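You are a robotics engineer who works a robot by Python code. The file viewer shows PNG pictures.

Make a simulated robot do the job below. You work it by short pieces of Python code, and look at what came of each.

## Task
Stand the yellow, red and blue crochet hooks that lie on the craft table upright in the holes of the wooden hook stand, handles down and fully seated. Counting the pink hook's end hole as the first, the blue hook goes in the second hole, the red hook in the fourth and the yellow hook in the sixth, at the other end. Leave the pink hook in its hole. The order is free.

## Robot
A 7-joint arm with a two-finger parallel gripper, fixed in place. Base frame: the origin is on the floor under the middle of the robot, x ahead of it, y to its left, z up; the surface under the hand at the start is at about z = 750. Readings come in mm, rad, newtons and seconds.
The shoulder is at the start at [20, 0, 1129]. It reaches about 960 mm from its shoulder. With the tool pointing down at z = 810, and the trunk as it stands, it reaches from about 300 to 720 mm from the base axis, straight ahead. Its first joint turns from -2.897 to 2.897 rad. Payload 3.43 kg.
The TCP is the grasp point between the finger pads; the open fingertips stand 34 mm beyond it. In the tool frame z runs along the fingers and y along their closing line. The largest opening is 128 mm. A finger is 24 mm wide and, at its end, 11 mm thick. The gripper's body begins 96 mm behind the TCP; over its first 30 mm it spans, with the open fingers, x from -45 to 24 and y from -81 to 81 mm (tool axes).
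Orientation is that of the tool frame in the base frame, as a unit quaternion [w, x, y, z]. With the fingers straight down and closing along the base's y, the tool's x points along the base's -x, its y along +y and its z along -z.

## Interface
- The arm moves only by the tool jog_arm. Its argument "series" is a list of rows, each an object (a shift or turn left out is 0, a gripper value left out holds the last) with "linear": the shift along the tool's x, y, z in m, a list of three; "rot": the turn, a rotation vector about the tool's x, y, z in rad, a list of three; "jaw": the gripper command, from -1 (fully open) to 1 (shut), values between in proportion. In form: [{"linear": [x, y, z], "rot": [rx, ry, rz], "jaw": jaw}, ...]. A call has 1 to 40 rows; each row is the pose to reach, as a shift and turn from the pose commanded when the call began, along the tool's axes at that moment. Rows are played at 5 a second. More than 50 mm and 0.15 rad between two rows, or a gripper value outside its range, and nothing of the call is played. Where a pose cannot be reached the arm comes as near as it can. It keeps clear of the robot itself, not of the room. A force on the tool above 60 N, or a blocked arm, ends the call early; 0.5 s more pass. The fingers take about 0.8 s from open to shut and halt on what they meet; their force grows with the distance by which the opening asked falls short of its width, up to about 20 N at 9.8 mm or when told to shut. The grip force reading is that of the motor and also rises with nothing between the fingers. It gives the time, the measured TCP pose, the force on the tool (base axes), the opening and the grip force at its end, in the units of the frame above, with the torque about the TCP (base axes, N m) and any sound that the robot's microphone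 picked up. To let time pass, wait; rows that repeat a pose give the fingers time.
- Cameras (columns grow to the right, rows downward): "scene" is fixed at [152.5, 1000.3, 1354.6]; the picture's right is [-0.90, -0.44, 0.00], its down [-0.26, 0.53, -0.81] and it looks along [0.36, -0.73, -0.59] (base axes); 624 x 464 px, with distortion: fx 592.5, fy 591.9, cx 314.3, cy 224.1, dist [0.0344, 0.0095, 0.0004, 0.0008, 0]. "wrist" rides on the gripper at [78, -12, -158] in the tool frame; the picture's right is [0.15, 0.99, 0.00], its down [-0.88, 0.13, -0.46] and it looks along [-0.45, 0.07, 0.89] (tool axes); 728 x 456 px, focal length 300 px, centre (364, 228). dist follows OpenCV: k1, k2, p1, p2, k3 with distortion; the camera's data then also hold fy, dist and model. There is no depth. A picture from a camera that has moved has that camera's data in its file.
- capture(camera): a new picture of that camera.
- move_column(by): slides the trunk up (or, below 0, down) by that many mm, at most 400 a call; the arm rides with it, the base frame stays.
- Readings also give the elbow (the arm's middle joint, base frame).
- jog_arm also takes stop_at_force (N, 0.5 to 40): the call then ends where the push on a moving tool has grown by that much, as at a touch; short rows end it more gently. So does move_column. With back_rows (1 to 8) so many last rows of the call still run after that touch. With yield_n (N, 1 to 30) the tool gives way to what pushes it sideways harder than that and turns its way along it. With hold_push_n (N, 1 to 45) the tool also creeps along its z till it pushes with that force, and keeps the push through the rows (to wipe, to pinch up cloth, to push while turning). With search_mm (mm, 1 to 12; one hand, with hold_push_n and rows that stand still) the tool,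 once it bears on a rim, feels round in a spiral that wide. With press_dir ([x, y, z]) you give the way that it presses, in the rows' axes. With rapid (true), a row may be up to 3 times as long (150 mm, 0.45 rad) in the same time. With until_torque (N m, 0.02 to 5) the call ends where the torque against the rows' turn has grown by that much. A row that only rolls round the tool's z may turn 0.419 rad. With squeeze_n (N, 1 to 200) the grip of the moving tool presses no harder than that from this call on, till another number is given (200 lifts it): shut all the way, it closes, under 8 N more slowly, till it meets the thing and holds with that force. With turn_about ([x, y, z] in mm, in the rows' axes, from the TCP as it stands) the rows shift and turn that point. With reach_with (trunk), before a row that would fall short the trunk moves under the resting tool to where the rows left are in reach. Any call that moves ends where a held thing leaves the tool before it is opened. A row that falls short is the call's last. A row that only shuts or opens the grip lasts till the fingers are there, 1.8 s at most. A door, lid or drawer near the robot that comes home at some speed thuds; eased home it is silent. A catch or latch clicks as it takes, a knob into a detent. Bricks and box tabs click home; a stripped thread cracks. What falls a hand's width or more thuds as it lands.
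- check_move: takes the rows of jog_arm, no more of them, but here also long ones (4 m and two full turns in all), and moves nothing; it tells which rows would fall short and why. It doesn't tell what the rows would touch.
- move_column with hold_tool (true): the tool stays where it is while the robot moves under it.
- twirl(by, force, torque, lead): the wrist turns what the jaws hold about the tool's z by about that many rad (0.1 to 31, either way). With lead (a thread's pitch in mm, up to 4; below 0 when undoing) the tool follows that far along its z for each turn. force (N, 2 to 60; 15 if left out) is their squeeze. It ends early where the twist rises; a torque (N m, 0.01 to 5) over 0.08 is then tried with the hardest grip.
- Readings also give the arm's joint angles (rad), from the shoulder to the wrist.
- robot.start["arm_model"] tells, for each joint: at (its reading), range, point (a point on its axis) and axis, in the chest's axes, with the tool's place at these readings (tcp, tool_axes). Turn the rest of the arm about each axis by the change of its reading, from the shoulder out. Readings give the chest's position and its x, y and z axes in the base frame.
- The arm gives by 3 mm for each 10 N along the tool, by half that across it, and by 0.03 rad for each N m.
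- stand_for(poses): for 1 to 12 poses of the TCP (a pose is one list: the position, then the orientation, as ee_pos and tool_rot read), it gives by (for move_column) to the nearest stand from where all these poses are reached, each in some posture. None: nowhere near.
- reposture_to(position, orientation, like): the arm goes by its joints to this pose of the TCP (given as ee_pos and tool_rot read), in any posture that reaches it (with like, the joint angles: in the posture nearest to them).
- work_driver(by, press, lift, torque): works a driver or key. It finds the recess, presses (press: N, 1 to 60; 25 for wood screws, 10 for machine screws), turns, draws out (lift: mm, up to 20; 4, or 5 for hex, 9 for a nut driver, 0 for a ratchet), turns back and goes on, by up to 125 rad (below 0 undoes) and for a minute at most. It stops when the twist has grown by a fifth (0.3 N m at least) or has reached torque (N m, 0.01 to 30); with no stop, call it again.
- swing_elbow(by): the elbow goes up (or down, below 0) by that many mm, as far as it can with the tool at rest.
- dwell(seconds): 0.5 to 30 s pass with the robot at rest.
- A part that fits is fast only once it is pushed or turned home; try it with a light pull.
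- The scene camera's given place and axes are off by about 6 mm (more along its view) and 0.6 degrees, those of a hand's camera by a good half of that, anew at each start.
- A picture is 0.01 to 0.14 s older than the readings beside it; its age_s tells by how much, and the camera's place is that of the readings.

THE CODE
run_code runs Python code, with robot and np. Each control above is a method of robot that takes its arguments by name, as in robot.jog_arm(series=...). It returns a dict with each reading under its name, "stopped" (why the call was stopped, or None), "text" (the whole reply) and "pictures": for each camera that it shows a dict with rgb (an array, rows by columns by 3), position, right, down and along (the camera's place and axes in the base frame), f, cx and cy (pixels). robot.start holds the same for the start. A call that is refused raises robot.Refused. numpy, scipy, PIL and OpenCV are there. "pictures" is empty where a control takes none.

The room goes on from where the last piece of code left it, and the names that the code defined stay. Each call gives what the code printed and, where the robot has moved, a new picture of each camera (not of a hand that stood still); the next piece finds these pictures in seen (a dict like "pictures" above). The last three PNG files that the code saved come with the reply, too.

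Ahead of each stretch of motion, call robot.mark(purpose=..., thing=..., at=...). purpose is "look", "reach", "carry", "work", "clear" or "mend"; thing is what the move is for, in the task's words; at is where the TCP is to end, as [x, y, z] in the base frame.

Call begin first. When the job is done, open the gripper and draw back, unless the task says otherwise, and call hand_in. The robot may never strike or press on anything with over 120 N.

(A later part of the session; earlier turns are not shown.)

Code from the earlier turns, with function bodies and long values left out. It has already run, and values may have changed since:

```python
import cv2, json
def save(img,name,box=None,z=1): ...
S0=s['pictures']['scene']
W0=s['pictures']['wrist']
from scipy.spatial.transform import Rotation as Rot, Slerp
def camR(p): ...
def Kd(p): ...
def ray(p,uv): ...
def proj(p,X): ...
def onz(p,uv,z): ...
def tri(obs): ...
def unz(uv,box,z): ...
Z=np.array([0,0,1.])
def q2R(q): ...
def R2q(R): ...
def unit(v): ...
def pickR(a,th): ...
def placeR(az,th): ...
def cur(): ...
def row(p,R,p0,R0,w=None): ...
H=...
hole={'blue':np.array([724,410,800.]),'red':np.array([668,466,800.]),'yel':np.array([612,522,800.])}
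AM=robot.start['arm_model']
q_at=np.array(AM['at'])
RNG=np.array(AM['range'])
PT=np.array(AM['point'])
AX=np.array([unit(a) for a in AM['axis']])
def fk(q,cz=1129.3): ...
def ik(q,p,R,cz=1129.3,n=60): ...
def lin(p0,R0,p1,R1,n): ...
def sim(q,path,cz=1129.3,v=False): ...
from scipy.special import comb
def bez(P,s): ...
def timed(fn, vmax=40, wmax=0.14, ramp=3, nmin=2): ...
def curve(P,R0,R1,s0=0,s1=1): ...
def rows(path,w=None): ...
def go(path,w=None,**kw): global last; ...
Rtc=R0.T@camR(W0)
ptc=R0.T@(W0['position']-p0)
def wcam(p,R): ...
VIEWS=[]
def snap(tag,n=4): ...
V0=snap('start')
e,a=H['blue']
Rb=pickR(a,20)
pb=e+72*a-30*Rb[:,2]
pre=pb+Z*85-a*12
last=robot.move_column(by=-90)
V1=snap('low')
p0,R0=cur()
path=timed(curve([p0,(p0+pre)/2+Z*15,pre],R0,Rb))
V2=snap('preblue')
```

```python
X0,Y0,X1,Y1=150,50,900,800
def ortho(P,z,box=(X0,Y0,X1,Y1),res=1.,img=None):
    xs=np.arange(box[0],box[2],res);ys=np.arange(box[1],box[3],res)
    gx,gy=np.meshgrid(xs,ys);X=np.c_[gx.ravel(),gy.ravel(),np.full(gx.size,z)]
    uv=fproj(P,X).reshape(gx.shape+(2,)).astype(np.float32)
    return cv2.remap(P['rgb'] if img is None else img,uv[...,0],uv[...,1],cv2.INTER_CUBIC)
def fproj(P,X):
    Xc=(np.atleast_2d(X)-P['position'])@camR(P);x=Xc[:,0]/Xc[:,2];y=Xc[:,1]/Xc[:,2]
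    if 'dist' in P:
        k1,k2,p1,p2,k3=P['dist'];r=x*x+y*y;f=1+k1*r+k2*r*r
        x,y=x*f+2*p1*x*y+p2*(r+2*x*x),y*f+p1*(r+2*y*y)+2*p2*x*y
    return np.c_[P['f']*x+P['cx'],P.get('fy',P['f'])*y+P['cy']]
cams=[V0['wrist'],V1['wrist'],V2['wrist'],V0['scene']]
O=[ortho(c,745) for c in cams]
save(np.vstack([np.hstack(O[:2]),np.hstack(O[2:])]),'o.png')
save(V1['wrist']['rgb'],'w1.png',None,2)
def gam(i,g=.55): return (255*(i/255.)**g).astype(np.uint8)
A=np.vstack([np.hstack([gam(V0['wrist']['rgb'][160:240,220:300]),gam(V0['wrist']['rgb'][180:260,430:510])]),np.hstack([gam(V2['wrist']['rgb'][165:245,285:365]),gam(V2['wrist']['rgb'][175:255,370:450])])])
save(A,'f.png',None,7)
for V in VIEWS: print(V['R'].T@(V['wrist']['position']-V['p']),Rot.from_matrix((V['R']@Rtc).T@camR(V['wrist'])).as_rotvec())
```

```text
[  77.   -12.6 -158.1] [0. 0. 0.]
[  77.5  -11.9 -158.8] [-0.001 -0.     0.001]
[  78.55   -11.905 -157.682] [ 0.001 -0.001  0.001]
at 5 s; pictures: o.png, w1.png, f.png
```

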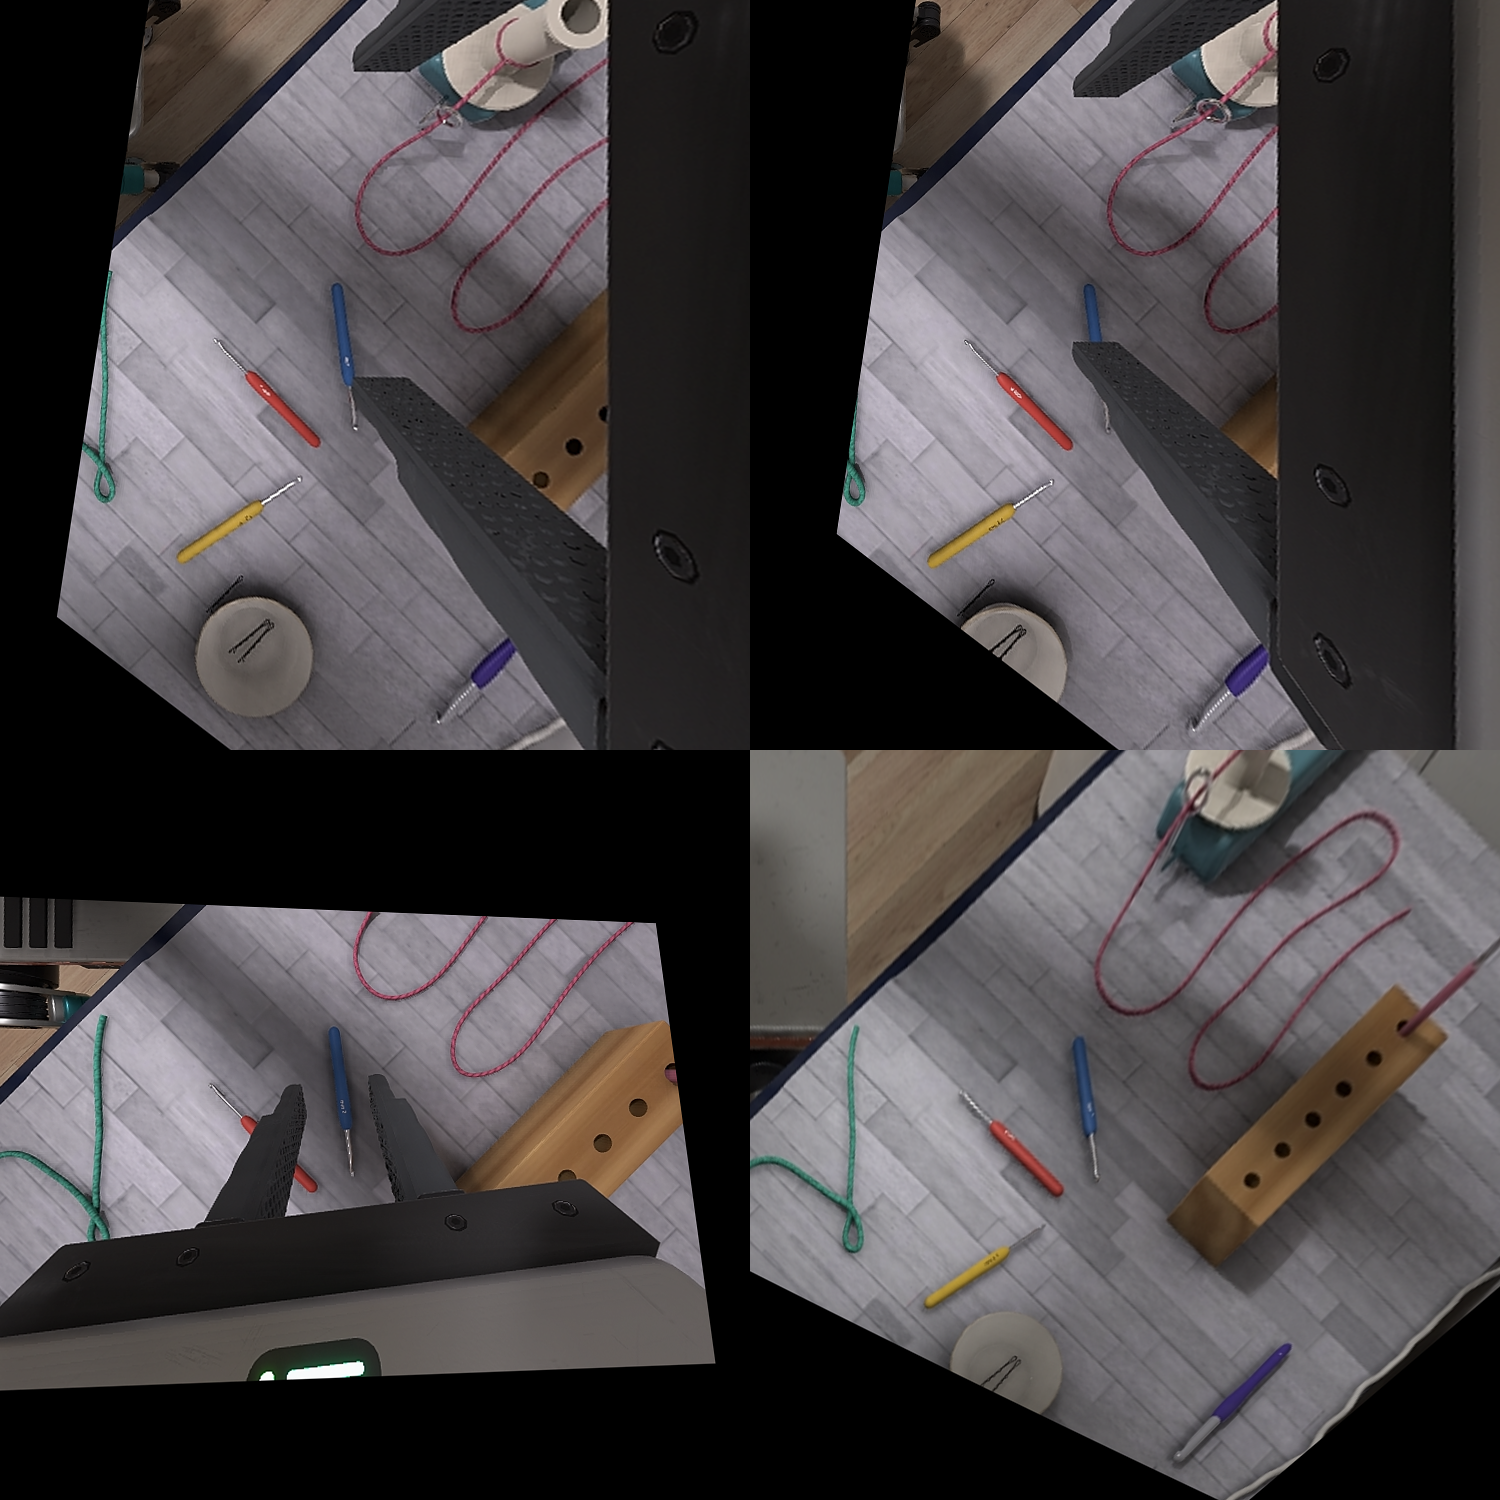

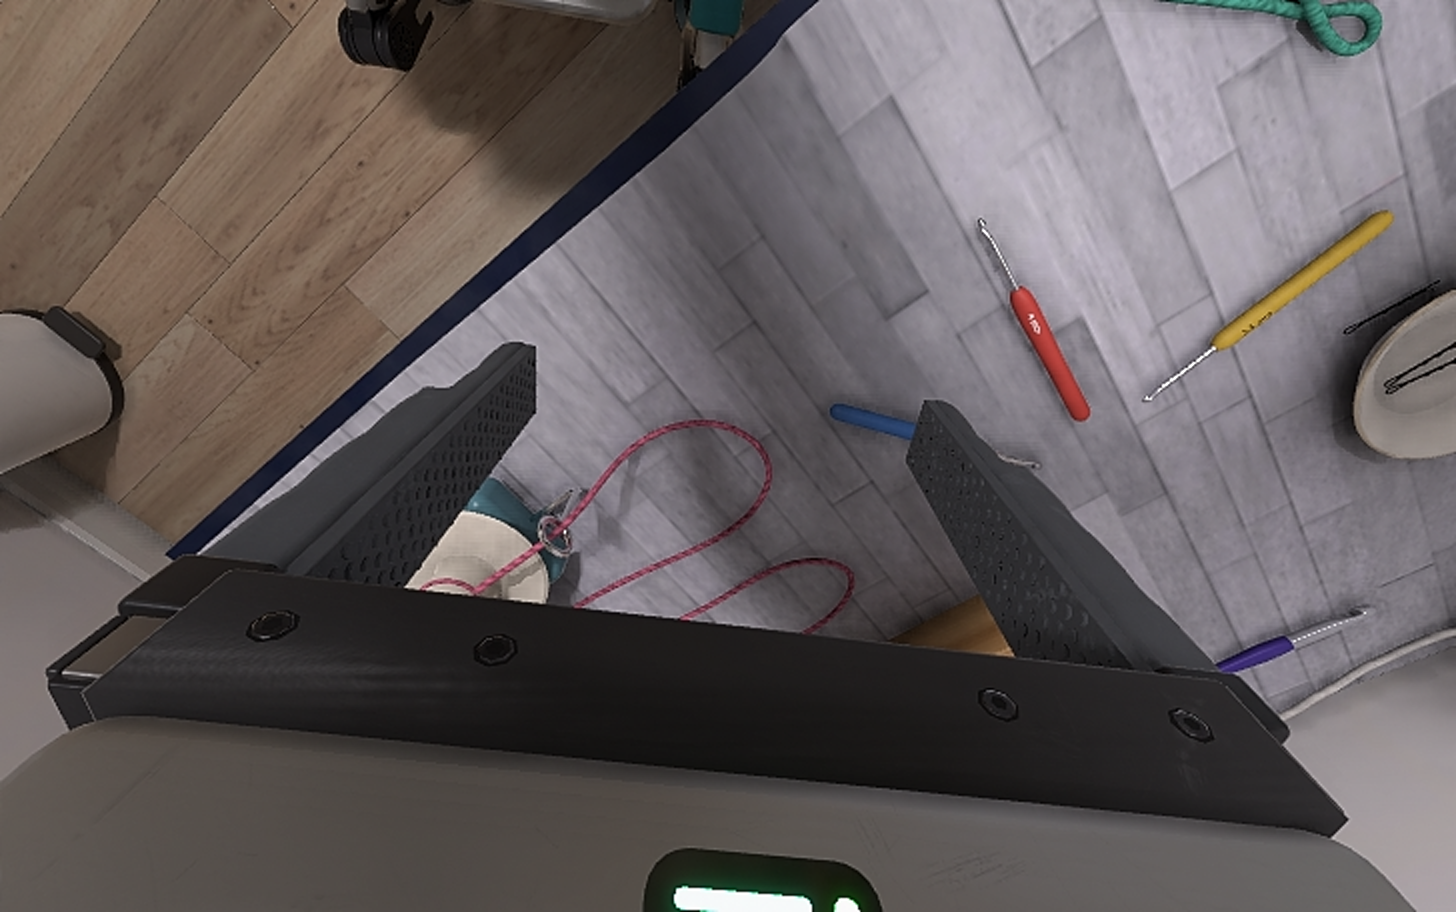

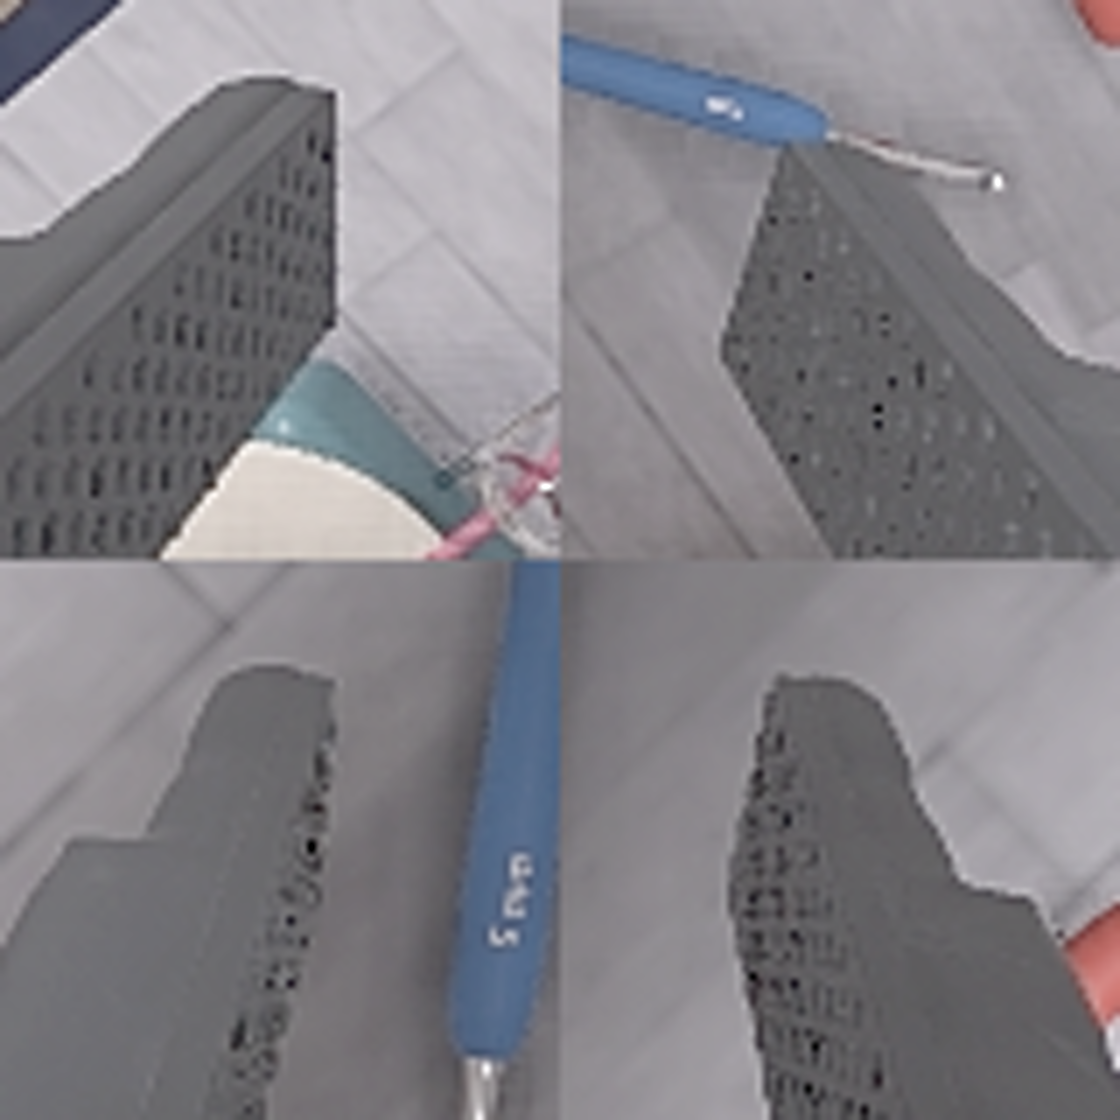

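```python
from scipy.optimize import least_squares
from scipy import ndimage as ndi
ptc=np.array([77.8,-12.0,-158.2])
def hp(o):
    g=np.log(cv2.cvtColor(o,cv2.COLOR_RGB2GRAY).astype(np.float32)+10)
    return cv2.GaussianBlur(g,(0,0),1.2)-cv2.GaussianBlur(g,(0,0),5)
def tmask(o):
    f=cv2.GaussianBlur(o,(0,0),1).astype(float);mx=f.max(2);mn=f.min(2)
    return ndi.binary_erosion((mn>68)&((mx-mn)/(mx+1)<.2),iterations=5)
def match(Pa,Pb,z,hw=20,sr=12,step=20,thr=.6):
    oa,ob=ortho(Pa,z),ortho(Pb,z);a,b=hp(oa),hp(ob);ma,mb=tmask(oa),tmask(ob);out=[]
    for y in range(hw+sr,a.shape[0]-hw-sr-1,step):
        for x in range(hw+sr,a.shape[1]-hw-sr-1,step):
            sl=np.s_[y-hw:y+hw+1,x-hw:x+hw+1]
            if not(ma[sl].all() and mb[sl].all()):continue
            r=cv2.matchTemplate(b[y-hw-sr:y+hw+sr+1,x-hw-sr:x+hw+sr+1],a[sl],cv2.TM_CCOEFF_NORMED)
            j,i=np.unravel_index(r.argmax(),r.shape)
            if r[j,i]<thr or min(i,j)<1 or max(i,j)>2*sr-1:continue
            g=np.array([r[j,i+1]-r[j,i-1],r[j+1,i]-r[j-1,i]])/2
            xy=(r[j+1,i+1]+r[j-1,i-1]-r[j+1,i-1]-r[j-1,i+1])/4
            Hs=np.array([[r[j,i+1]+r[j,i-1]-2*r[j,i],xy],[xy,r[j+1,i]+r[j-1,i]-2*r[j,i]]])
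            if np.linalg.eigvalsh(Hs).max()>-.025:continue
            d=-np.linalg.solve(Hs,g)+[i-sr,j-sr]
            out.append(np.r_[fproj(Pa,[X0+x,Y0+y,z])[0],fproj(Pb,[X0+x+d[0],Y0+y+d[1],z])[0]])
    return np.array(out)
def fray(P,uv):
    K,d=Kd(P);x=cv2.undistortPoints(np.array(uv,float).reshape(-1,1,2),K,d)[:,0]
    return np.c_[x,np.ones(len(x))]@camR(P).T
def fonz(P,uv,z):
    v=fray(P,uv);return P['position']+v*((z-P['position'][2])/v[:,2])[:,None]
M={}
for i,j in[(0,1),(0,2),(1,2),(0,'s'),(1,'s'),(2,'s')]:
    M[i,j]=match(VIEWS[i]['wrist'],V0['scene'] if j=='s' else VIEWS[j]['wrist'],747,sr=16,thr=.65);print(i,j,len(M[i,j]))
FC=[((1,-64),unz((335,92),(220,160),7)),((-1,-64),unz((336,325),(220,160),7)),((1,64),unz((227,143),(430,180),7)),((-1,64),unz((160,355),(430,180),7)),
((1,-21.8),unz((335,120),(285,165),7)),((1,21.8),unz((218,115),(370,175),7)),((-1,21.8),unz((168,340),(370,175),7))]
def toolpose(V):
    R=camR(V['wrist'])@Rtc.T
    return (V['wrist']['position']-R@ptc+V['p'])/2,R
def mk(P,pos,C):
    d=dict(P);d.update(position=pos,right=C[:,0],down=C[:,1],along=C[:,2]);return d
def build(x):
    Ct=Rtc@Rot.from_rotvec(x[3:6]/1000).as_matrix();pt=ptc+x[:3]
    C={'t':mk(W0,pt,Ct),'s':mk(V0['scene'],S0['position']+x[6:9],camR(S0)@Rot.from_rotvec(x[9:12]/1000).as_matrix())}
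    for i,V in enumerate(VIEWS):
        d=x[16+6*i:22+6*i] if len(x)>=22+6*i else np.zeros(6)
        p,R=toolpose(V);p=p+d[:3];R=R@Rot.from_rotvec(d[3:]/1000).as_matrix()
        C[i]=mk(V['wrist'],p+R@pt,R@Ct);C['T',i]=(p,R)
    return C
PTS={};TOOLPTS=[]
def resid(x,parts=False):
    C=build(x);z=750+x[12];r={}
    for (i,j),m in M.items():
        if len(m): r[i,j]=((fonz(C[i],m[:,:2],z)-fonz(C[j],m[:,2:],z))[:,:2]/.7).ravel()
    r['f']=np.concatenate([(fproj(C['t'],[sx*(12+x[13]),y+np.sign(y)*x[15],34+x[14]])[0]-uv)/.5 for (sx,y),uv in FC])
    for k,ob in PTS.items():
        X=tri([(C[i],uv) for i,uv in ob])[0];r[k]=np.concatenate([(fproj(C[i],X)[0]-uv)/.4 for i,uv in ob])
    if TOOLPTS: r['tp']=np.concatenate([(fproj(C['s'],C['T',i][0]+C['T',i][1]@X)[0]-uv)/.7 for i,X,uv in TOOLPTS])
    sig=np.r_[[2.5]*3,[5]*3,[6]*3,[8]*3,5,1,.7,.5,np.tile([.4,.4,.4,.8,.8,.8],(len(x)-16)//6)]
    r['prior']=x/sig
    return r if parts else np.concatenate(list(r.values()))
xs=np.zeros(16)
def BA():
    global xs,C,ZT
    x0=np.r_[xs,np.zeros(16+6*len(VIEWS)-len(xs))]
    s=least_squares(resid,x0,loss='soft_l1',f_scale=1.5,diff_step=None);xs=s.x;C=build(xs);ZT=750+xs[12]
    sd=np.sqrt(np.diag(np.linalg.inv(s.jac.T@s.jac)))
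    print('x',xs[:16].round(2));print('sd',sd[:16].round(2));print(xs[16:].reshape(-1,6).round(1))
    print({k:round(float(np.median(abs(v))),2) for k,v in resid(xs,True).items()})
BA();print(resid(xs,True)['f'])
```

```text
0 1 140
0 2 59
1 2 41
0 s 121
1 s 99
2 s 24
x [-1.4   2.03  3.53  1.9  -7.68  1.58  4.02 -6.74  0.41  8.56 -1.19  1.96 -0.45 -0.21 -0.34  0.76]
sd [0.46 0.32 1.13 1.18 1.48 1.87 1.81 1.95 1.8  0.94 1.92 1.45 1.2  0.15 0.7  0.26]
[[ 0.4 -0.1  0.1 -0.1 -0.6  0.5]
 [-0.2 -0.1 -0.4  0.5  0.6 -0.7]
 [-0.2  0.2  0.2 -0.2 -0.1  0.2]]
{(0, 1): 0.1, (0, 2): 0.11, (1, 2): 0.24, (0, 's'): 0.2, (1, 's'): 0.26, (2, 's'): 0.32, 'f': 0.24, 'prior': 0.47}
[ 0.137 -0.272 -0.018 -0.098  0.17  -0.34  -0.061  0.67   0.3   -0.043 -0.73   0.368  0.209 -0.719]
at 5 s; pictures: none, as the robot has not moved
```

```python
def colscore(o,k):
    f=o.astype(float);r,g,b=f[...,0],f[...,1],f[...,2]
    return {'blue':(b-r)/(b+r+1)>.24,'red':((r-g)/(r+g+1)>.25)&((b-g)/(r+1)<.1)&((g-b)/(r+1)<.12),'yel':((g-b)/(g+b+1)>.2)}[k]
def fithandle(P,k,z):
    e,a=H[k];c=e+50*a;box=(c[0]-75,c[1]-75,c[0]+75,c[1]+75)
    o=ortho(P,z,box,.25);m=ndi.binary_fill_holes(colscore(o,k));l,n=ndi.label(m)
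    if n==0:return
    m=l==1+np.argmax(ndi.sum(m,l,range(1,n+1)));yy,xx=np.nonzero(m);X=np.c_[xx*.25+box[0],yy*.25+box[1]]
    mu=X.mean(0);d=np.linalg.svd(X-mu,full_matrices=False)[2][0];d*=np.sign(d@a[:2]);s=(X-mu)@d
    print(k,'end',(mu+s.min()*d).round(1),'mid',mu.round(1),'az',np.degrees(np.arctan2(d[1],d[0])).round(1),'len',np.ptp(s).round(1),'w',[round(((s>s.min()+u)&(s<s.min()+u+4)).sum()/16/4,1) for u in (0,4,10,30,50,60,70,80,88)])
    return np.r_[mu+s.min()*d,z],np.r_[d,0]
for k in H:
    for i in (0,1,2,'s'): print(i,end=' ');fithandle(C[i],k,755.3)
save(gam(V2['wrist']['rgb']),'h.png',(0,110,200,310),5)
save(gam(V0['scene']['rgb']),'hs.png',(120,150,220,335),7)
save(gam(V0['wrist']['rgb']),'h0.png',(420,270,510,330),10)
```

```text
0 blue end [483.1 329.2] mid [489.8 379.3] az 82.4 len 99.5 w [np.float64(7.0), np.float64(10.3), np.float64(10.7), np.float64(10.9), np.float64(11.2), np.float64(11.7), np.float64(12.0), np.float64(12.4), np.float64(11.6)]
1 blue end [482.9 329. ] mid [486.8 357.6] az 82.2 len 56.4 w [np.float64(7.1), np.float64(10.5), np.float64(10.8), np.float64(11.1), np.float64(11.3), np.float64(0.0), np.float64(0.0), np.float64(0.0), np.float64(0.0)]
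2 blue end [483.4 329.6] mid [490.3 379.7] az 82.2 len 98.5 w [np.float64(6.8), np.float64(10.3), np.float64(10.6), np.float64(10.7), np.float64(11.0), np.float64(11.5), np.float64(12.0), np.float64(12.1), np.float64(11.3)]
s blue end [482.9 330.2] mid [489.3 380.1] az 82.7 len 99.8 w [np.float64(7.4), np.float64(11.1), np.float64(12.5), np.float64(12.1), np.float64(12.7), np.float64(13.2), np.float64(13.5), np.float64(13.7), np.float64(13.4)]
0 red end [467.  485.8] mid [431.3 450.1] az -134.9 len 99.0 w [np.float64(6.6), np.float64(10.5), np.float64(11.0), np.float64(11.1), np.float64(11.3), np.float64(11.8), np.float64(12.1), np.float64(12.4), np.float64(11.8)]
1 red end [467.1 485.9] mid [431.3 450. ] az -134.9 len 99.4 w [np.float64(6.7), np.float64(10.7), np.float64(11.2), np.float64(11.2), np.float64(11.4), np.float64(11.8), np.float64(12.1), np.float64(12.5), np.float64(12.1)]
2 red end [466.9 486.1] mid [456.6 474.9] az -132.7 len 31.3 w [np.float64(7.6), np.float64(10.9), np.float64(11.0), np.float64(0.8), np.float64(0.0), np.float64(0.0), np.float64(0.0), np.float64(0.0), np.float64(0.0)]
s red end [466.1 486.9] mid [431.5 452.4] az -135.1 len 98.8 w [np.float64(8.7), np.float64(13.2), np.float64(13.9), np.float64(13.5), np.float64(13.9), np.float64(13.7), np.float64(12.6), np.float64(11.5), np.float64(14.1)]
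0 yel end [331.1 596.6] mid [372.1 568.8] az -34.2 len 98.2 w [np.float64(7.7), np.float64(11.3), np.float64(11.7), np.float64(11.5), np.float64(11.9), np.float64(11.9), np.float64(12.3), np.float64(12.4), np.float64(12.3)]
1 yel end [331.  596.6] mid [372.  568.6] az -34.3 len 98.7 w [np.float64(8.2), np.float64(12.0), np.float64(12.5), np.float64(12.4), np.float64(12.5), np.float64(12.7), np.float64(12.8), np.float64(13.2), np.float64(13.1)]
2 yel end [419.2 650.3] mid [423.3 650.3] az -0.7 len 8.2 w [np.float64(1.0), np.float64(1.1), np.float64(0.0), np.float64(0.0), np.float64(0.0), np.float64(0.0), np.float64(0.0), np.float64(0.0), np.float64(0.0)]
s yel end [330.3 598.6] mid [372.5 569.9] az -34.3 len 100.9 w [np.float64(7.0), np.float64(10.8), np.float64(11.2), np.float64(11.1), np.float64(11.5), np.float64(11.8), np.float64(12.2), np.float64(12.8), np.float64(11.9)]
at 5 s; pictures: h.png, hs.png, h0.png
```

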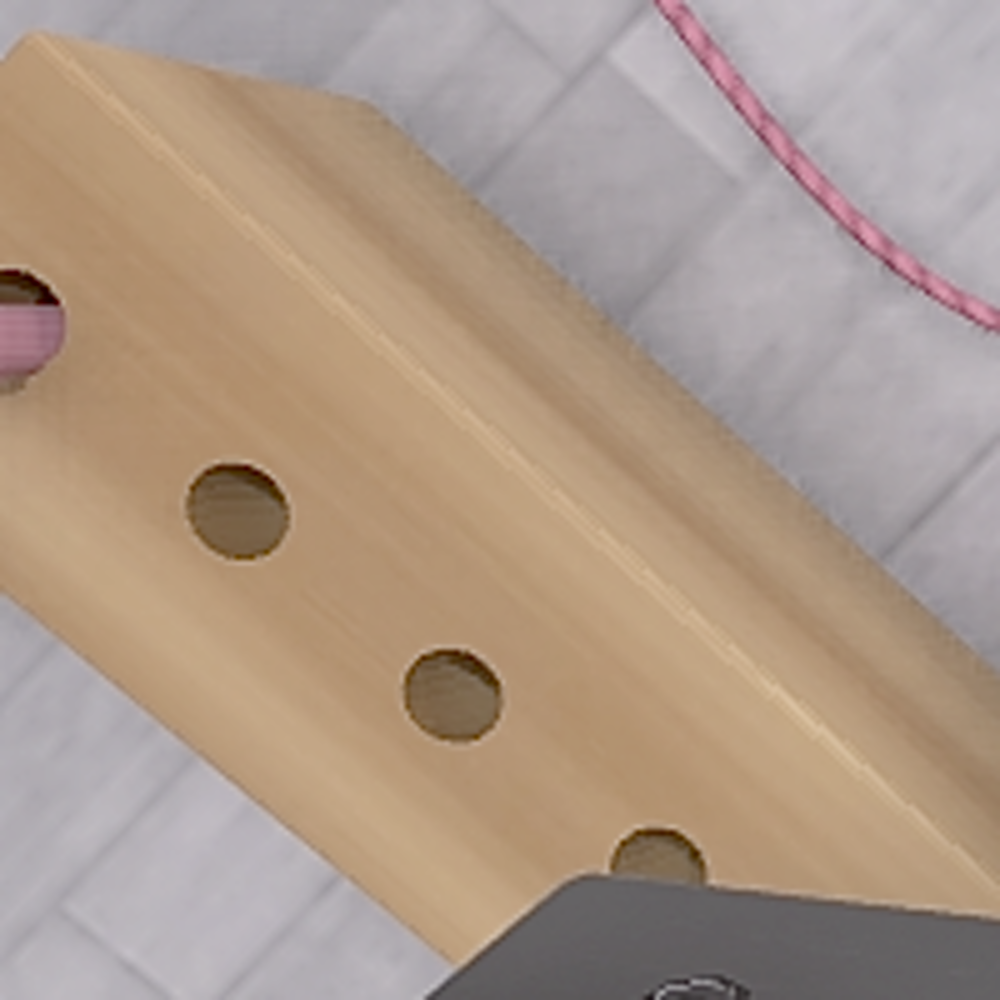

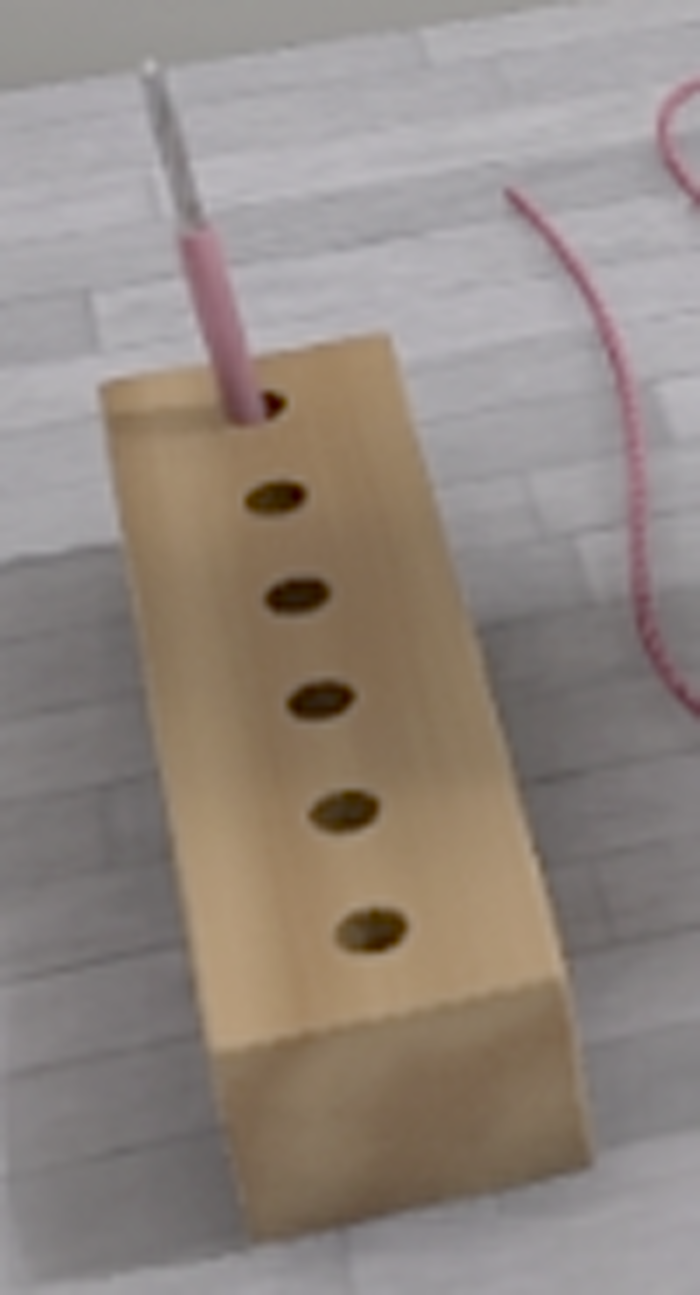

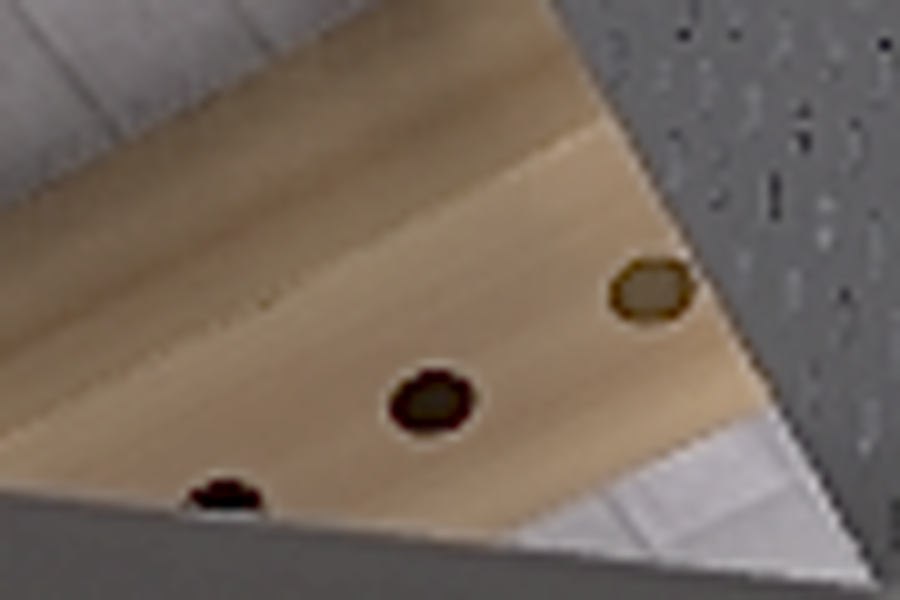

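```python
hs={n:unz(uv,(120,150),7) for n,uv in {2:(276,497),3:(297.5,595.5),4:(321,700),5:(345,811),6:(372,930)}.items()}
PTS['h2']=[('s',hs[2]),(2,unz((238.5,511),(0,110),5))]
PTS['h3']=[('s',hs[3]),(2,unz((452.5,695.5),(0,110),5))]
PTS['h4']=[('s',hs[4]),(2,unz((658.5,873),(0,110),5)),(0,unz((432,402),(420,270),10))]
PTS['h5']=[('s',hs[5]),(0,unz((652,290),(420,270),10))]
for k,ob in PTS.items(): print(k,*tri([(C[i],uv) for i,uv in ob]))
BA()
for k,ob in PTS.items(): print(k,*tri([(C[i],uv) for i,uv in ob]))
ZS=np.mean([tri([(C[i],uv) for i,uv in ob])[0][2] for ob in PTS.values()])
for n in hs: print(n,onz(C['s'],hs[n],ZS))
print('dia',np.linalg.norm(onz(C[2],unz((187,511),(0,110),5),ZS)-onz(C[2],unz((290,511),(0,110),5),ZS)))
print('bottom corner',onz(C[2],unz((368,100),(0,110),5),ZT),'top',onz(C[2],unz((35,33),(0,110),5),ZS))
print('bottom corner',onz(C['s'],unz((592,1165),(120,150),7),ZT),'top',onz(C['s'],unz((565,975),(120,150),7),ZS))
h1=2*onz(C['s'],hs[2],ZS)-onz(C['s'],hs[3],ZS)
for z in (850,855,860,865):print(onz(C['s'],unz((197,230),(120,150),7),z)-h1)
for k,i in (('blue',2),('red',1),('yel',1)): H[k]=fithandle(C[i],k,ZT+5.6)
```

```text
h2 [728.039 402.045 804.868] [array([-0.1, -0.1]), array([ 0.3, -0. ])]
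h3 [699.949 430.35  804.624] [array([-0.1, -0.1]), array([ 0.5, -0.1])]
h4 [671.66  458.622 804.527] [array([-0.2, -0.1]), array([ 0.5, -0.3]), array([0.1, 0. ])]
h5 [643.386 486.815 804.472] [array([-0., -0.]), array([-0., -0.])]
x [-1.43  1.88  3.65  1.71 -6.96  1.37  3.82 -7.02  0.75  8.26 -1.61  1.54 -0.27 -0.22 -0.33  0.74]
sd [0.45 0.27 1.12 1.1  1.22 1.84 1.75 1.93 1.76 0.88 1.83 1.33 1.18 0.15 0.7  0.26]
[[ 0.4 -0.1  0.1 -0.  -0.6  0.5]
 [-0.2 -0.1 -0.3  0.6  0.6 -0.7]
 [-0.2  0.2  0.2 -0.4 -0.   0.1]]
{(0, 1): 0.1, (0, 2): 0.12, (1, 2): 0.24, (0, 's'): 0.2, (1, 's'): 0.27, (2, 's'): 0.31, 'f': 0.24, 'h2': 0.04, 'h3': 0.09, 'h4': 0.19, 'h5': 0.02, 'prior': 0.48}
h2 [728.027 402.115 804.729] [array([0., 0.]), array([-0.1,  0. ])]
h3 [699.92  430.402 804.516] [array([-0., -0.]), array([ 0.1, -0. ])]
h4 [671.571 458.714 804.554] [array([-0.1, -0.1]), array([ 0.2, -0.1]), array([ 0., -0.])]
h5 [643.329 486.961 804.602] [array([-0., -0.]), array([-0., -0.])]
2 [728.216 401.949 804.6  ]
3 [699.722 430.537 804.6  ]
4 [671.308 458.831 804.6  ]
5 [643.305 486.969 804.6  ]
6 [615.106 514.947 804.6  ]
dia 14.856654335260343
bottom corner [750.027 331.99  749.733] top [747.987 333.14  804.6  ]
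bottom corner [574.708 507.004 749.733] top [572.428 509.193 804.6  ]
[ 9.189 -1.4   45.4  ]
[ 3.158  4.747 50.4  ]
[-2.873 10.894 55.4  ]
[-8.904 17.042 60.4  ]
blue end [483.4 329.6] mid [490.2 379.7] az 82.2 len 98.4 w [np.float64(6.8), np.float64(10.2), np.float64(10.5), np.float64(10.6), np.float64(11.0), np.float64(11.5), np.float64(11.9), np.float64(12.1), np.float64(11.2)]
red end [467. 486.] mid [431.3 450.1] az -134.9 len 99.4 w [np.float64(6.9), np.float64(10.8), np.float64(11.1), np.float64(11.1), np.float64(11.3), np.float64(11.8), np.float64(12.1), np.float64(12.6), np.float64(12.0)]
yel end [330.9 596.7] mid [371.9 568.7] az -34.3 len 98.7 w [np.float64(8.1), np.float64(12.0), np.float64(12.5), np.float64(12.4), np.float64(12.5), np.float64(12.7), np.float64(12.9), np.float64(13.1), np.float64(13.1)]
at 5 s; pictures: none, as the robot has not moved
```

```python
def grasp_pose(k,th,s=84,h=.9):
    e,a=H[k];R=pickR(a,th);c=e+s*a;c[2]=ZT+h
    return c-R@np.array([-12,0,34]),R
pb,Rb=grasp_pose('blue',20);print(pb)
p0,R0=C['T',2]
robot.mark(purpose='reach',thing='blue crochet hook',at=pb.round().tolist())
p0,R0=cur();tgt=pb+Z*5
path=timed(curve([p0,tgt+Z*30,tgt],R0,Rb),vmax=22)
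print(robot.check_move(series=rows(path))['text'])
go(path,list(np.linspace(44,30,len(path)+1)[1:]))
V3=snap('atblue')
for i,j in[(3,2),(3,'s'),(3,0),(3,1)]: M[i,j]=match(build(xs)[i],C[j],ZT,sr=6)
BA()
fithandle(C[3],'blue',ZT+5.6)
p,R=C['T',3];print('corner',p+R@[-12,0,34],ZT)
save(gam(V3['wrist']['rgb']),'w.png',(264,100,464,320),4)
```

```text
[494.769 413.204 786.687]
every row is in reach
clock: 6.5
ee_pos: [494.8, 414.5, 789.9]
tool_rot: [-0.133, -0.647, 0.742, -0.114]
ft_force: [-0.6, 0.1, -0.8]
torque: [0.02, 0.03, -0.02]
gripper_width: 29.7
grip_force: 0.0
joint angles: [-0.766, 1.281, 0.103, 0.628, -0.298, 1.531, -0.569]
elbow: [272.0, 249.8, 1107.3]
joints allow a turn about the tool's z of: [3.84, -2.618]
trunk travel left (down, up): [-103.0, 222.0]
chest position: [-0.8, 0.4, 1040.3]
chest axes: [[1.0, 0.0, 0.0], [0.0, 1.0, 0.0], [0.0, 0.0, 1.0]]
x [-1.53  1.8   3.53  2.49 -6.48  1.29  2.64 -4.87  1.18  8.56 -1.99  1.47 -1.29 -0.21 -0.25  0.78]
sd [0.42 0.24 1.07 0.94 1.08 1.76 1.58 1.64 1.65 0.8  1.74 1.25 1.06 0.15 0.68 0.25]
[[ 0.4 -0.1  0.2 -0.  -0.7  0.4]
 [-0.2 -0.  -0.5  0.6  0.5 -0.8]
 [-0.   0.8 -0.  -0.2 -0.4  0. ]
 [-0.1 -0.5  0.2 -0.2  0.7  0.2]]
{(0, 1): 0.1, (0, 2): 0.11, (1, 2): 0.23, (0, 's'): 0.19, (1, 's'): 0.27, (2, 's'): 0.35, (3, 2): 0.11, (3, 's'): 0.1, (3, 0): 0.08, (3, 1): 0.1, 'f': 0.22, 'h2': 0.04, 'h3': 0.1, 'h4': 0.16, 'h5': 0.01, 'prior': 0.52}
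blue end [483.6 330.2] mid [490.4 380.5] az 82.3 len 98.9 w [np.float64(7.1), np.float64(10.2), np.float64(10.5), np.float64(10.6), np.float64(11.1), np.float64(12.0), np.float64(11.9), np.float64(12.4), np.float64(11.6)]
corner [494.623 413.566 754.765] 748.7148134901705
at 6 s; pictures: scene, wrist, w.png
```

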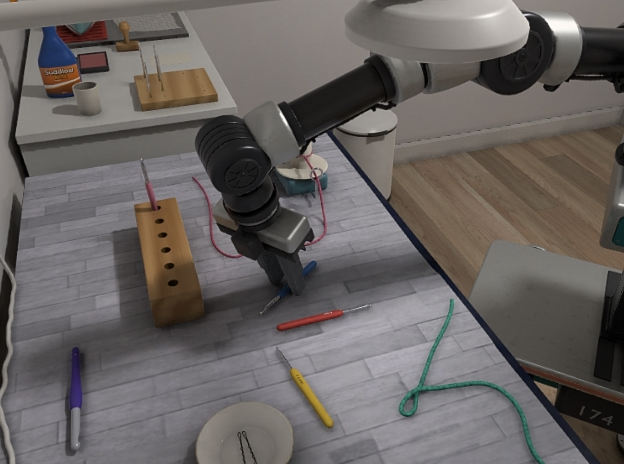

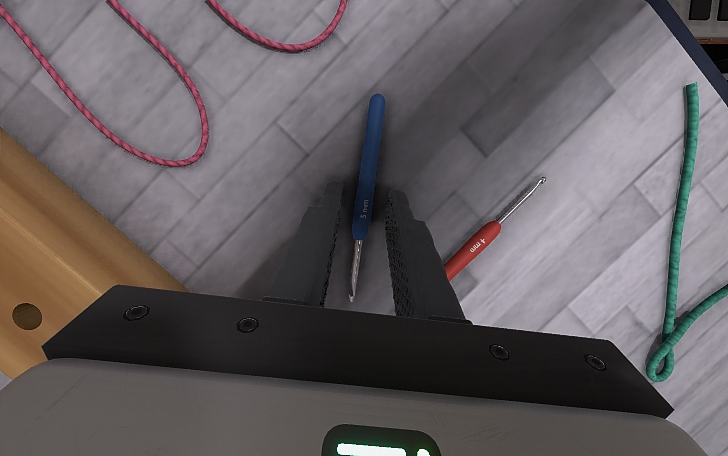

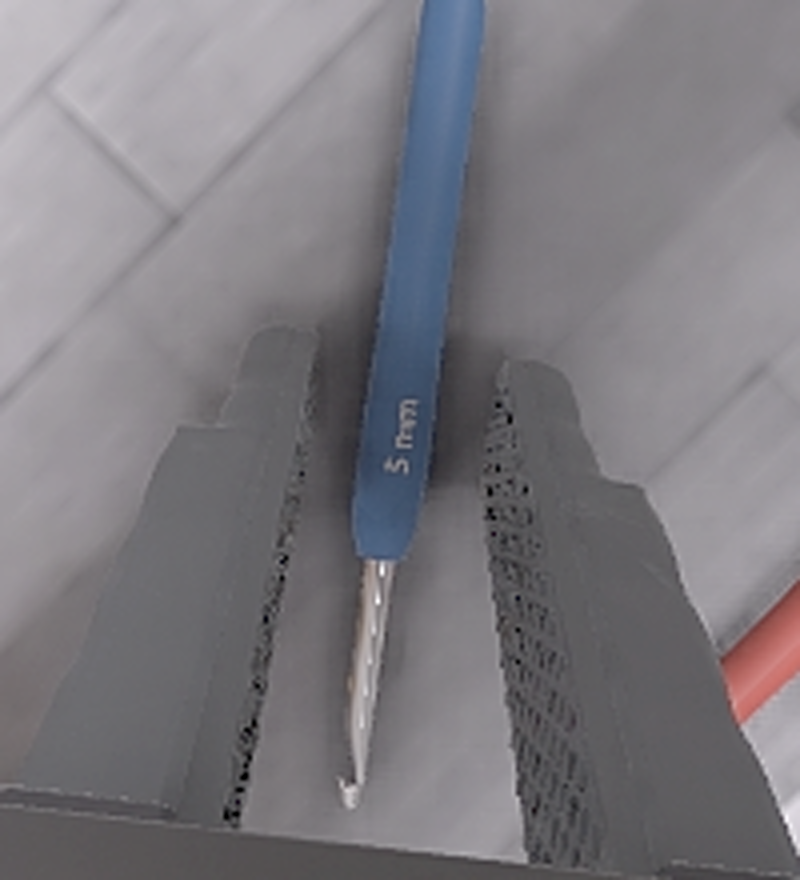

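```python
p0,R0=cur()
r=go([(p0-Z*d,R0) for d in (1.5,3,4.2,5.2)],stop_at_force=3)
if r['stopped'] is None and r['ft_force'][2]<3:
    go([cur()],0)
    V4=snap('gripblue');save(gam(V4['wrist']['rgb']),'w.png',(264,80,464,320),4)
```

```text
clock: 7.6
ee_pos: [493.9, 413.7, 786.1]
tool_rot: [-0.133, -0.647, 0.742, -0.114]
ft_force: [-0.1, -0.7, 0.3]
torque: [-0.05, -0.05, -0.01]
gripper_width: 29.7
grip_force: 0.0
joint angles: [-0.766, 1.279, 0.103, 0.646, -0.298, 1.515, -0.564]
elbow: [272.0, 249.8, 1107.3]
joints allow a turn about the tool's z of: [3.84, -2.618]
trunk travel left (down, up): [-103.0, 222.0]
chest position: [-0.8, 0.4, 1040.3]
chest axes: [[1.0, 0.0, 0.0], [0.0, 1.0, 0.0], [0.0, 0.0, 1.0]]
clock: 8.1
ee_pos: [494.3, 413.8, 786.1]
tool_rot: [-0.132, -0.647, 0.742, -0.114]
ft_force: [1.3, 0.6, 2.4]
mean force: [0.71, -0.29, 2.06]
torque: [-0.02, -0.06, 0.01]
gripper_width: 11.5
grip_force: 20.5
joint angles: [-0.766, 1.279, 0.101, 0.646, -0.3, 1.513, -0.562]
elbow: [271.0, 250.3, 1108.0]
joints allow a turn about the tool's z of: [3.84, -2.618]
trunk travel left (down, up): [-103.0, 222.0]
chest position: [-0.9, 0.3, 1040.4]
chest axes: [[1.0, 0.0, 0.0001], [0.0, 1.0, 0.0001], [-0.0001, -0.0001, 1.0]]
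at 8 s; pictures: scene, wrist, w.png
```

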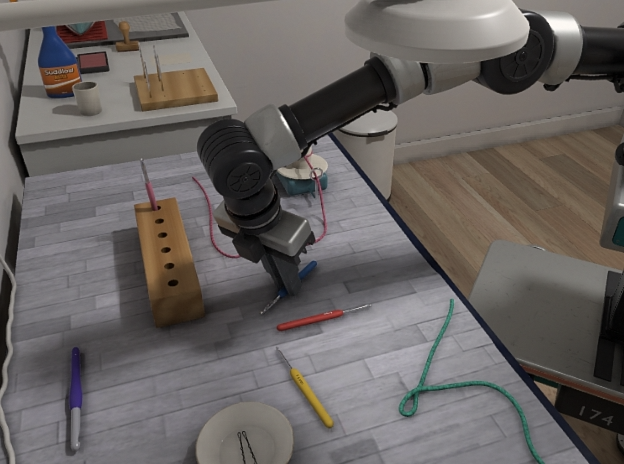

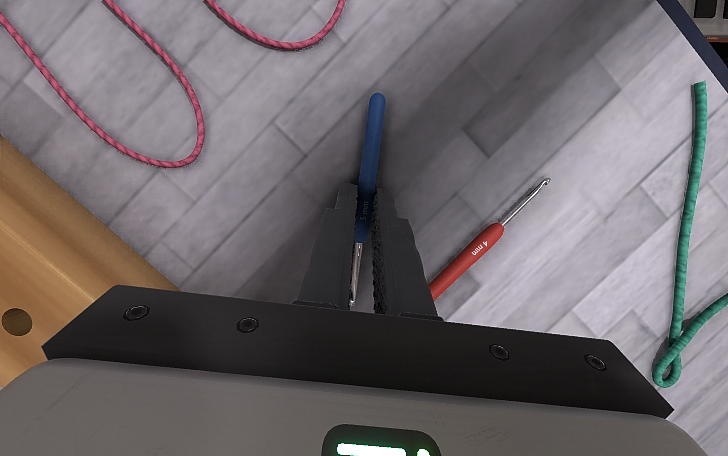

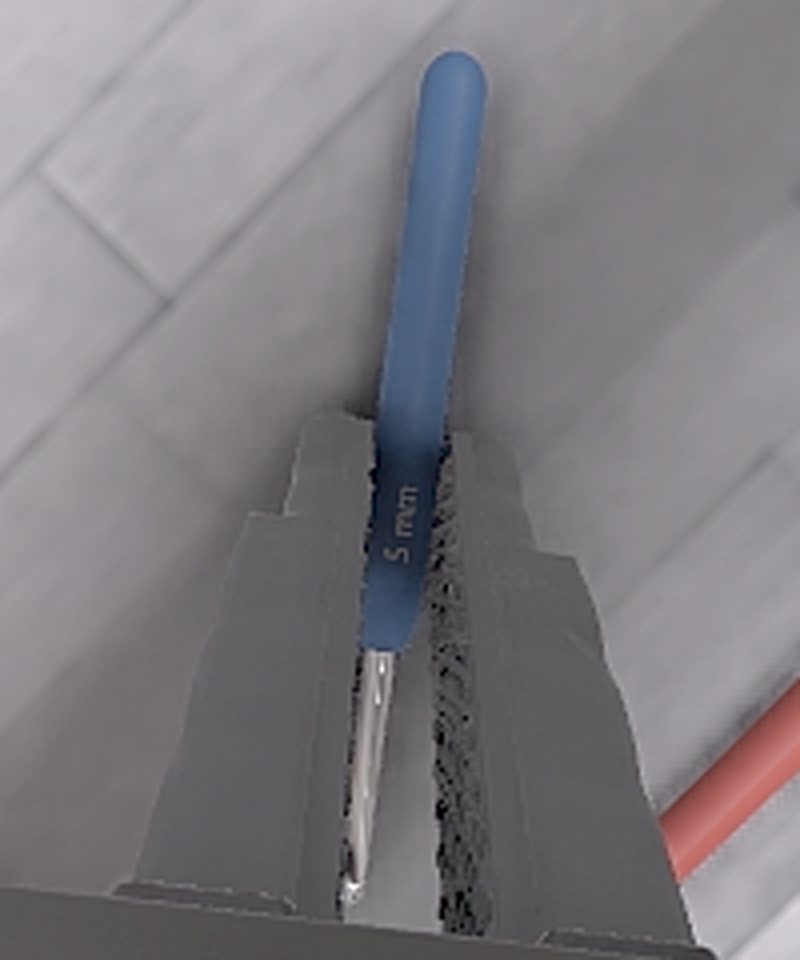

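```python
C=build(xs)
guide=tri([(C['s'],np.array([316,173.])),(C[0],np.array([295,228.])),(C[1],np.array([277,268.]))]);print(guide)
cone=tri([(C['s'],np.array([301,125.])),(C[0],np.array([237,285.]))]);print(cone)
def holes():
    P=np.array([tri([(C[i],uv) for i,uv in PTS['h%d'%n]])[0] for n in(2,3,4,5)])
    c=P.mean(0);d=unit(np.polyfit([2,3,4,5],P,1)[0]*[1,1,0])*40
    return {n:c+(n-3.5)*d for n in range(1,7)}
HO=holes();print(HO)
def inhand(i,k):
    e,a=fithandle(C[i],k,ZT+5.6);p,R=C['T',i];return R.T@(e-p),R.T@a
def inhand2(i,e,a):
    p,R=C['T',i];return R.T@(e-p),R.T@a
Et,At=inhand2(4,*fithandle(C[3],'blue',ZT+5.6));print(Et,At)
def onplane_y(uv,y=0):
    o,v=ray(C['t'],uv);return o+v*(y-o[1])/v[1]
def toolcloud(w=12,hook=None):
    g=lambda xs,ys,zs:np.array(np.meshgrid(xs,ys,zs)).reshape(3,-1).T
    D={'fing':g([-12,12],[-w/2-12,w/2+12],np.linspace(-96,34,10)),'body':g([-45,30],np.linspace(-85,85,7),np.linspace(-180,-96,4)),'cam':g([55,105],np.linspace(-45,25,3),[-190,-150]),'wrist':g([-55,55],[-65,0,65],[-200,-300])}
    if hook is not None:D['hook']=hook[0]+np.outer(np.linspace(0,146,10),hook[1])
    return D
def segd(X,a,b):
    t=np.clip((X-a)@(b-a)/((b-a)@(b-a)),0,1);return np.linalg.norm(X-a-np.outer(t,b-a),axis=1).min()
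def clear(path,D,filled=(1,)):
    c=(HO[3]+HO[4])/2;u=unit(HO[6]-HO[1]);v=np.cross(Z,u)
    for k,Q in D.items():
        X=np.vstack([p+Q@R.T for p,R in path]);L=X-c
        ds=np.linalg.norm(np.maximum(0,np.c_[abs(L@u)-124,abs(L@v)-35,L[:,2]]),axis=1).min()
        print(k,'table',round(X[:,2].min()-ZT),'stand',round(ds),'hooks',[round(segd(X,HO[n],HO[n]+Z*100)) for n in filled],'guide',round(segd(X,guide[0]-Z*80,guide[0]+Z*10)),'cone',round(segd(X,cone[0]-Z*130,cone[0])))
Rp=placeR(31,20);hov=HO[2]+Z*12-Rp@Et;print(hov)
p0,R0=cur()
path=timed(curve([p0,p0+Z*110,hov+[-60,-30,45],hov],R0,Rp,.06,.95),vmax=30,wmax=.13)
print(len(path));clear(path[1:],toolcloud(12,(Et,At)));sim(last['joint angles'],path,1040)
print(robot.check_move(series=rows(path))['text'])
clear([(hov-Z*62,Rp)],toolcloud(30))
```

```text
(array([553.877, 179.656, 819.621]), [array([0.7, 0.3]), array([-0.3,  1.9]), array([ 0.6, -1.1])])
(array([615.967, 118.697, 873.717]), [array([-0.1, -0.1]), array([ 0. , -0.2])])
{1: array([757.028, 374.558, 803.76 ]), 2: array([728.749, 402.848, 803.76 ]), 3: array([700.47 , 431.138, 803.76 ]), 4: array([672.192, 459.428, 803.76 ]), 5: array([643.913, 487.718, 803.76 ]), 6: array([615.635, 516.008, 803.76 ])}
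blue end [483.6 330.2] mid [490.4 380.5] az 82.3 len 98.9 w [np.float64(7.1), np.float64(10.2), np.float64(10.5), np.float64(10.6), np.float64(11.1), np.float64(12.0), np.float64(11.9), np.float64(12.4), np.float64(11.6)]
[67.892 -1.098 58.822] [-0.939  0.005 -0.343]
[700.708 387.28  899.675]
18
fing table 30 stand 73 hooks [23] guide 180 cone 207
body table 141 stand 87 hooks [137] guide 118 cone 122
cam table 104 stand 169 hooks [202] guide 70 cone 142
wrist table 168 stand 181 hooks [230] guide 98 cone 129
hook table 34 stand 12 hooks [40] guide 156 cone 232
q [-0.41  0.9   0.14  1.58 -0.01 -0.55 -0.11] err 0.0 elbow [ 297.  125. 1237.] wrist [499. 266. 986.] lamp 130
every row is in reach
fing table 66 stand 11 hooks [14] guide 160 cone 198
body table 94 stand 82 hooks [117] guide 70 cone 106
cam table 42 stand 149 hooks [202] guide 60 cone 142
wrist table 106 stand 188 hooks [219] guide 52 cone 122
at 8 s; pictures: scene, wrist
```

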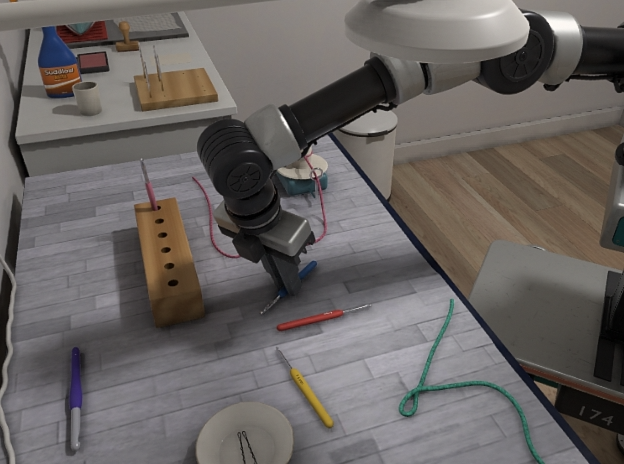

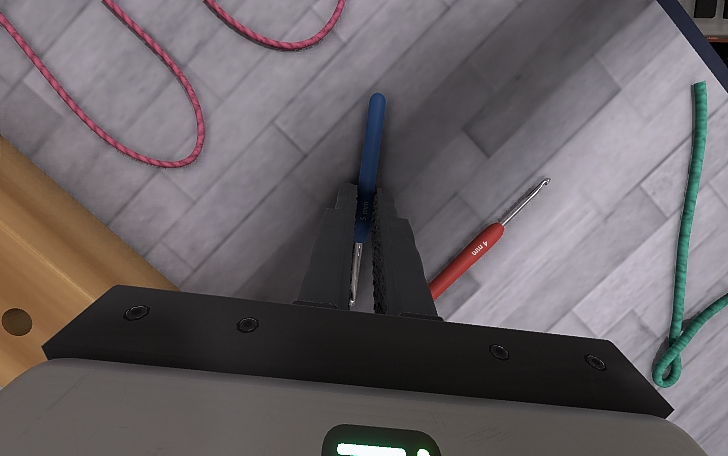

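```python
Rp=placeR(33,20);Et[1]=-.6;hov=HO[2]+Z*12-Rp@Et
robot.mark(purpose='carry',thing='blue crochet hook',at=(hov-Z*58).round().tolist())
p0,R0=cur()
path=timed(curve([p0,p0+Z*110,hov+[-60,-30,45],hov],R0,Rp,.06,.95),vmax=30,wmax=.13)
go(path)
V5=snap('hovblue')
save(gam(V5['wrist']['rgb']),'w.png',(234,10,514,320),3)
save(gam(V5['scene']['rgb']),'s.png',(100,90,260,250),6)
```

```text
clock: 12.1
ee_pos: [700.3, 386.3, 898.7]
tool_rot: [0.548, -0.232, 0.787, 0.163]
ft_force: [0.1, 0.2, -0.8]
torque: [-0.01, 0.02, 0.02]
gripper_width: 11.5
grip_force: 20.3
joint angles: [-0.298, 0.911, 0.272, 1.58, -0.054, -0.536, -0.188]
elbow: [307.8, 99.5, 1235.6]
joints allow a turn about the tool's z of: [5.411, -5.236]
trunk travel left (down, up): [-103.0, 222.0]
chest position: [-0.7, 0.4, 1040.3]
chest axes: [[1.0, 0.0, -0.0001], [0.0, 1.0, -0.0001], [0.0001, 0.0001, 1.0]]
at 12 s; pictures: scene, wrist, w.png, s.png
```

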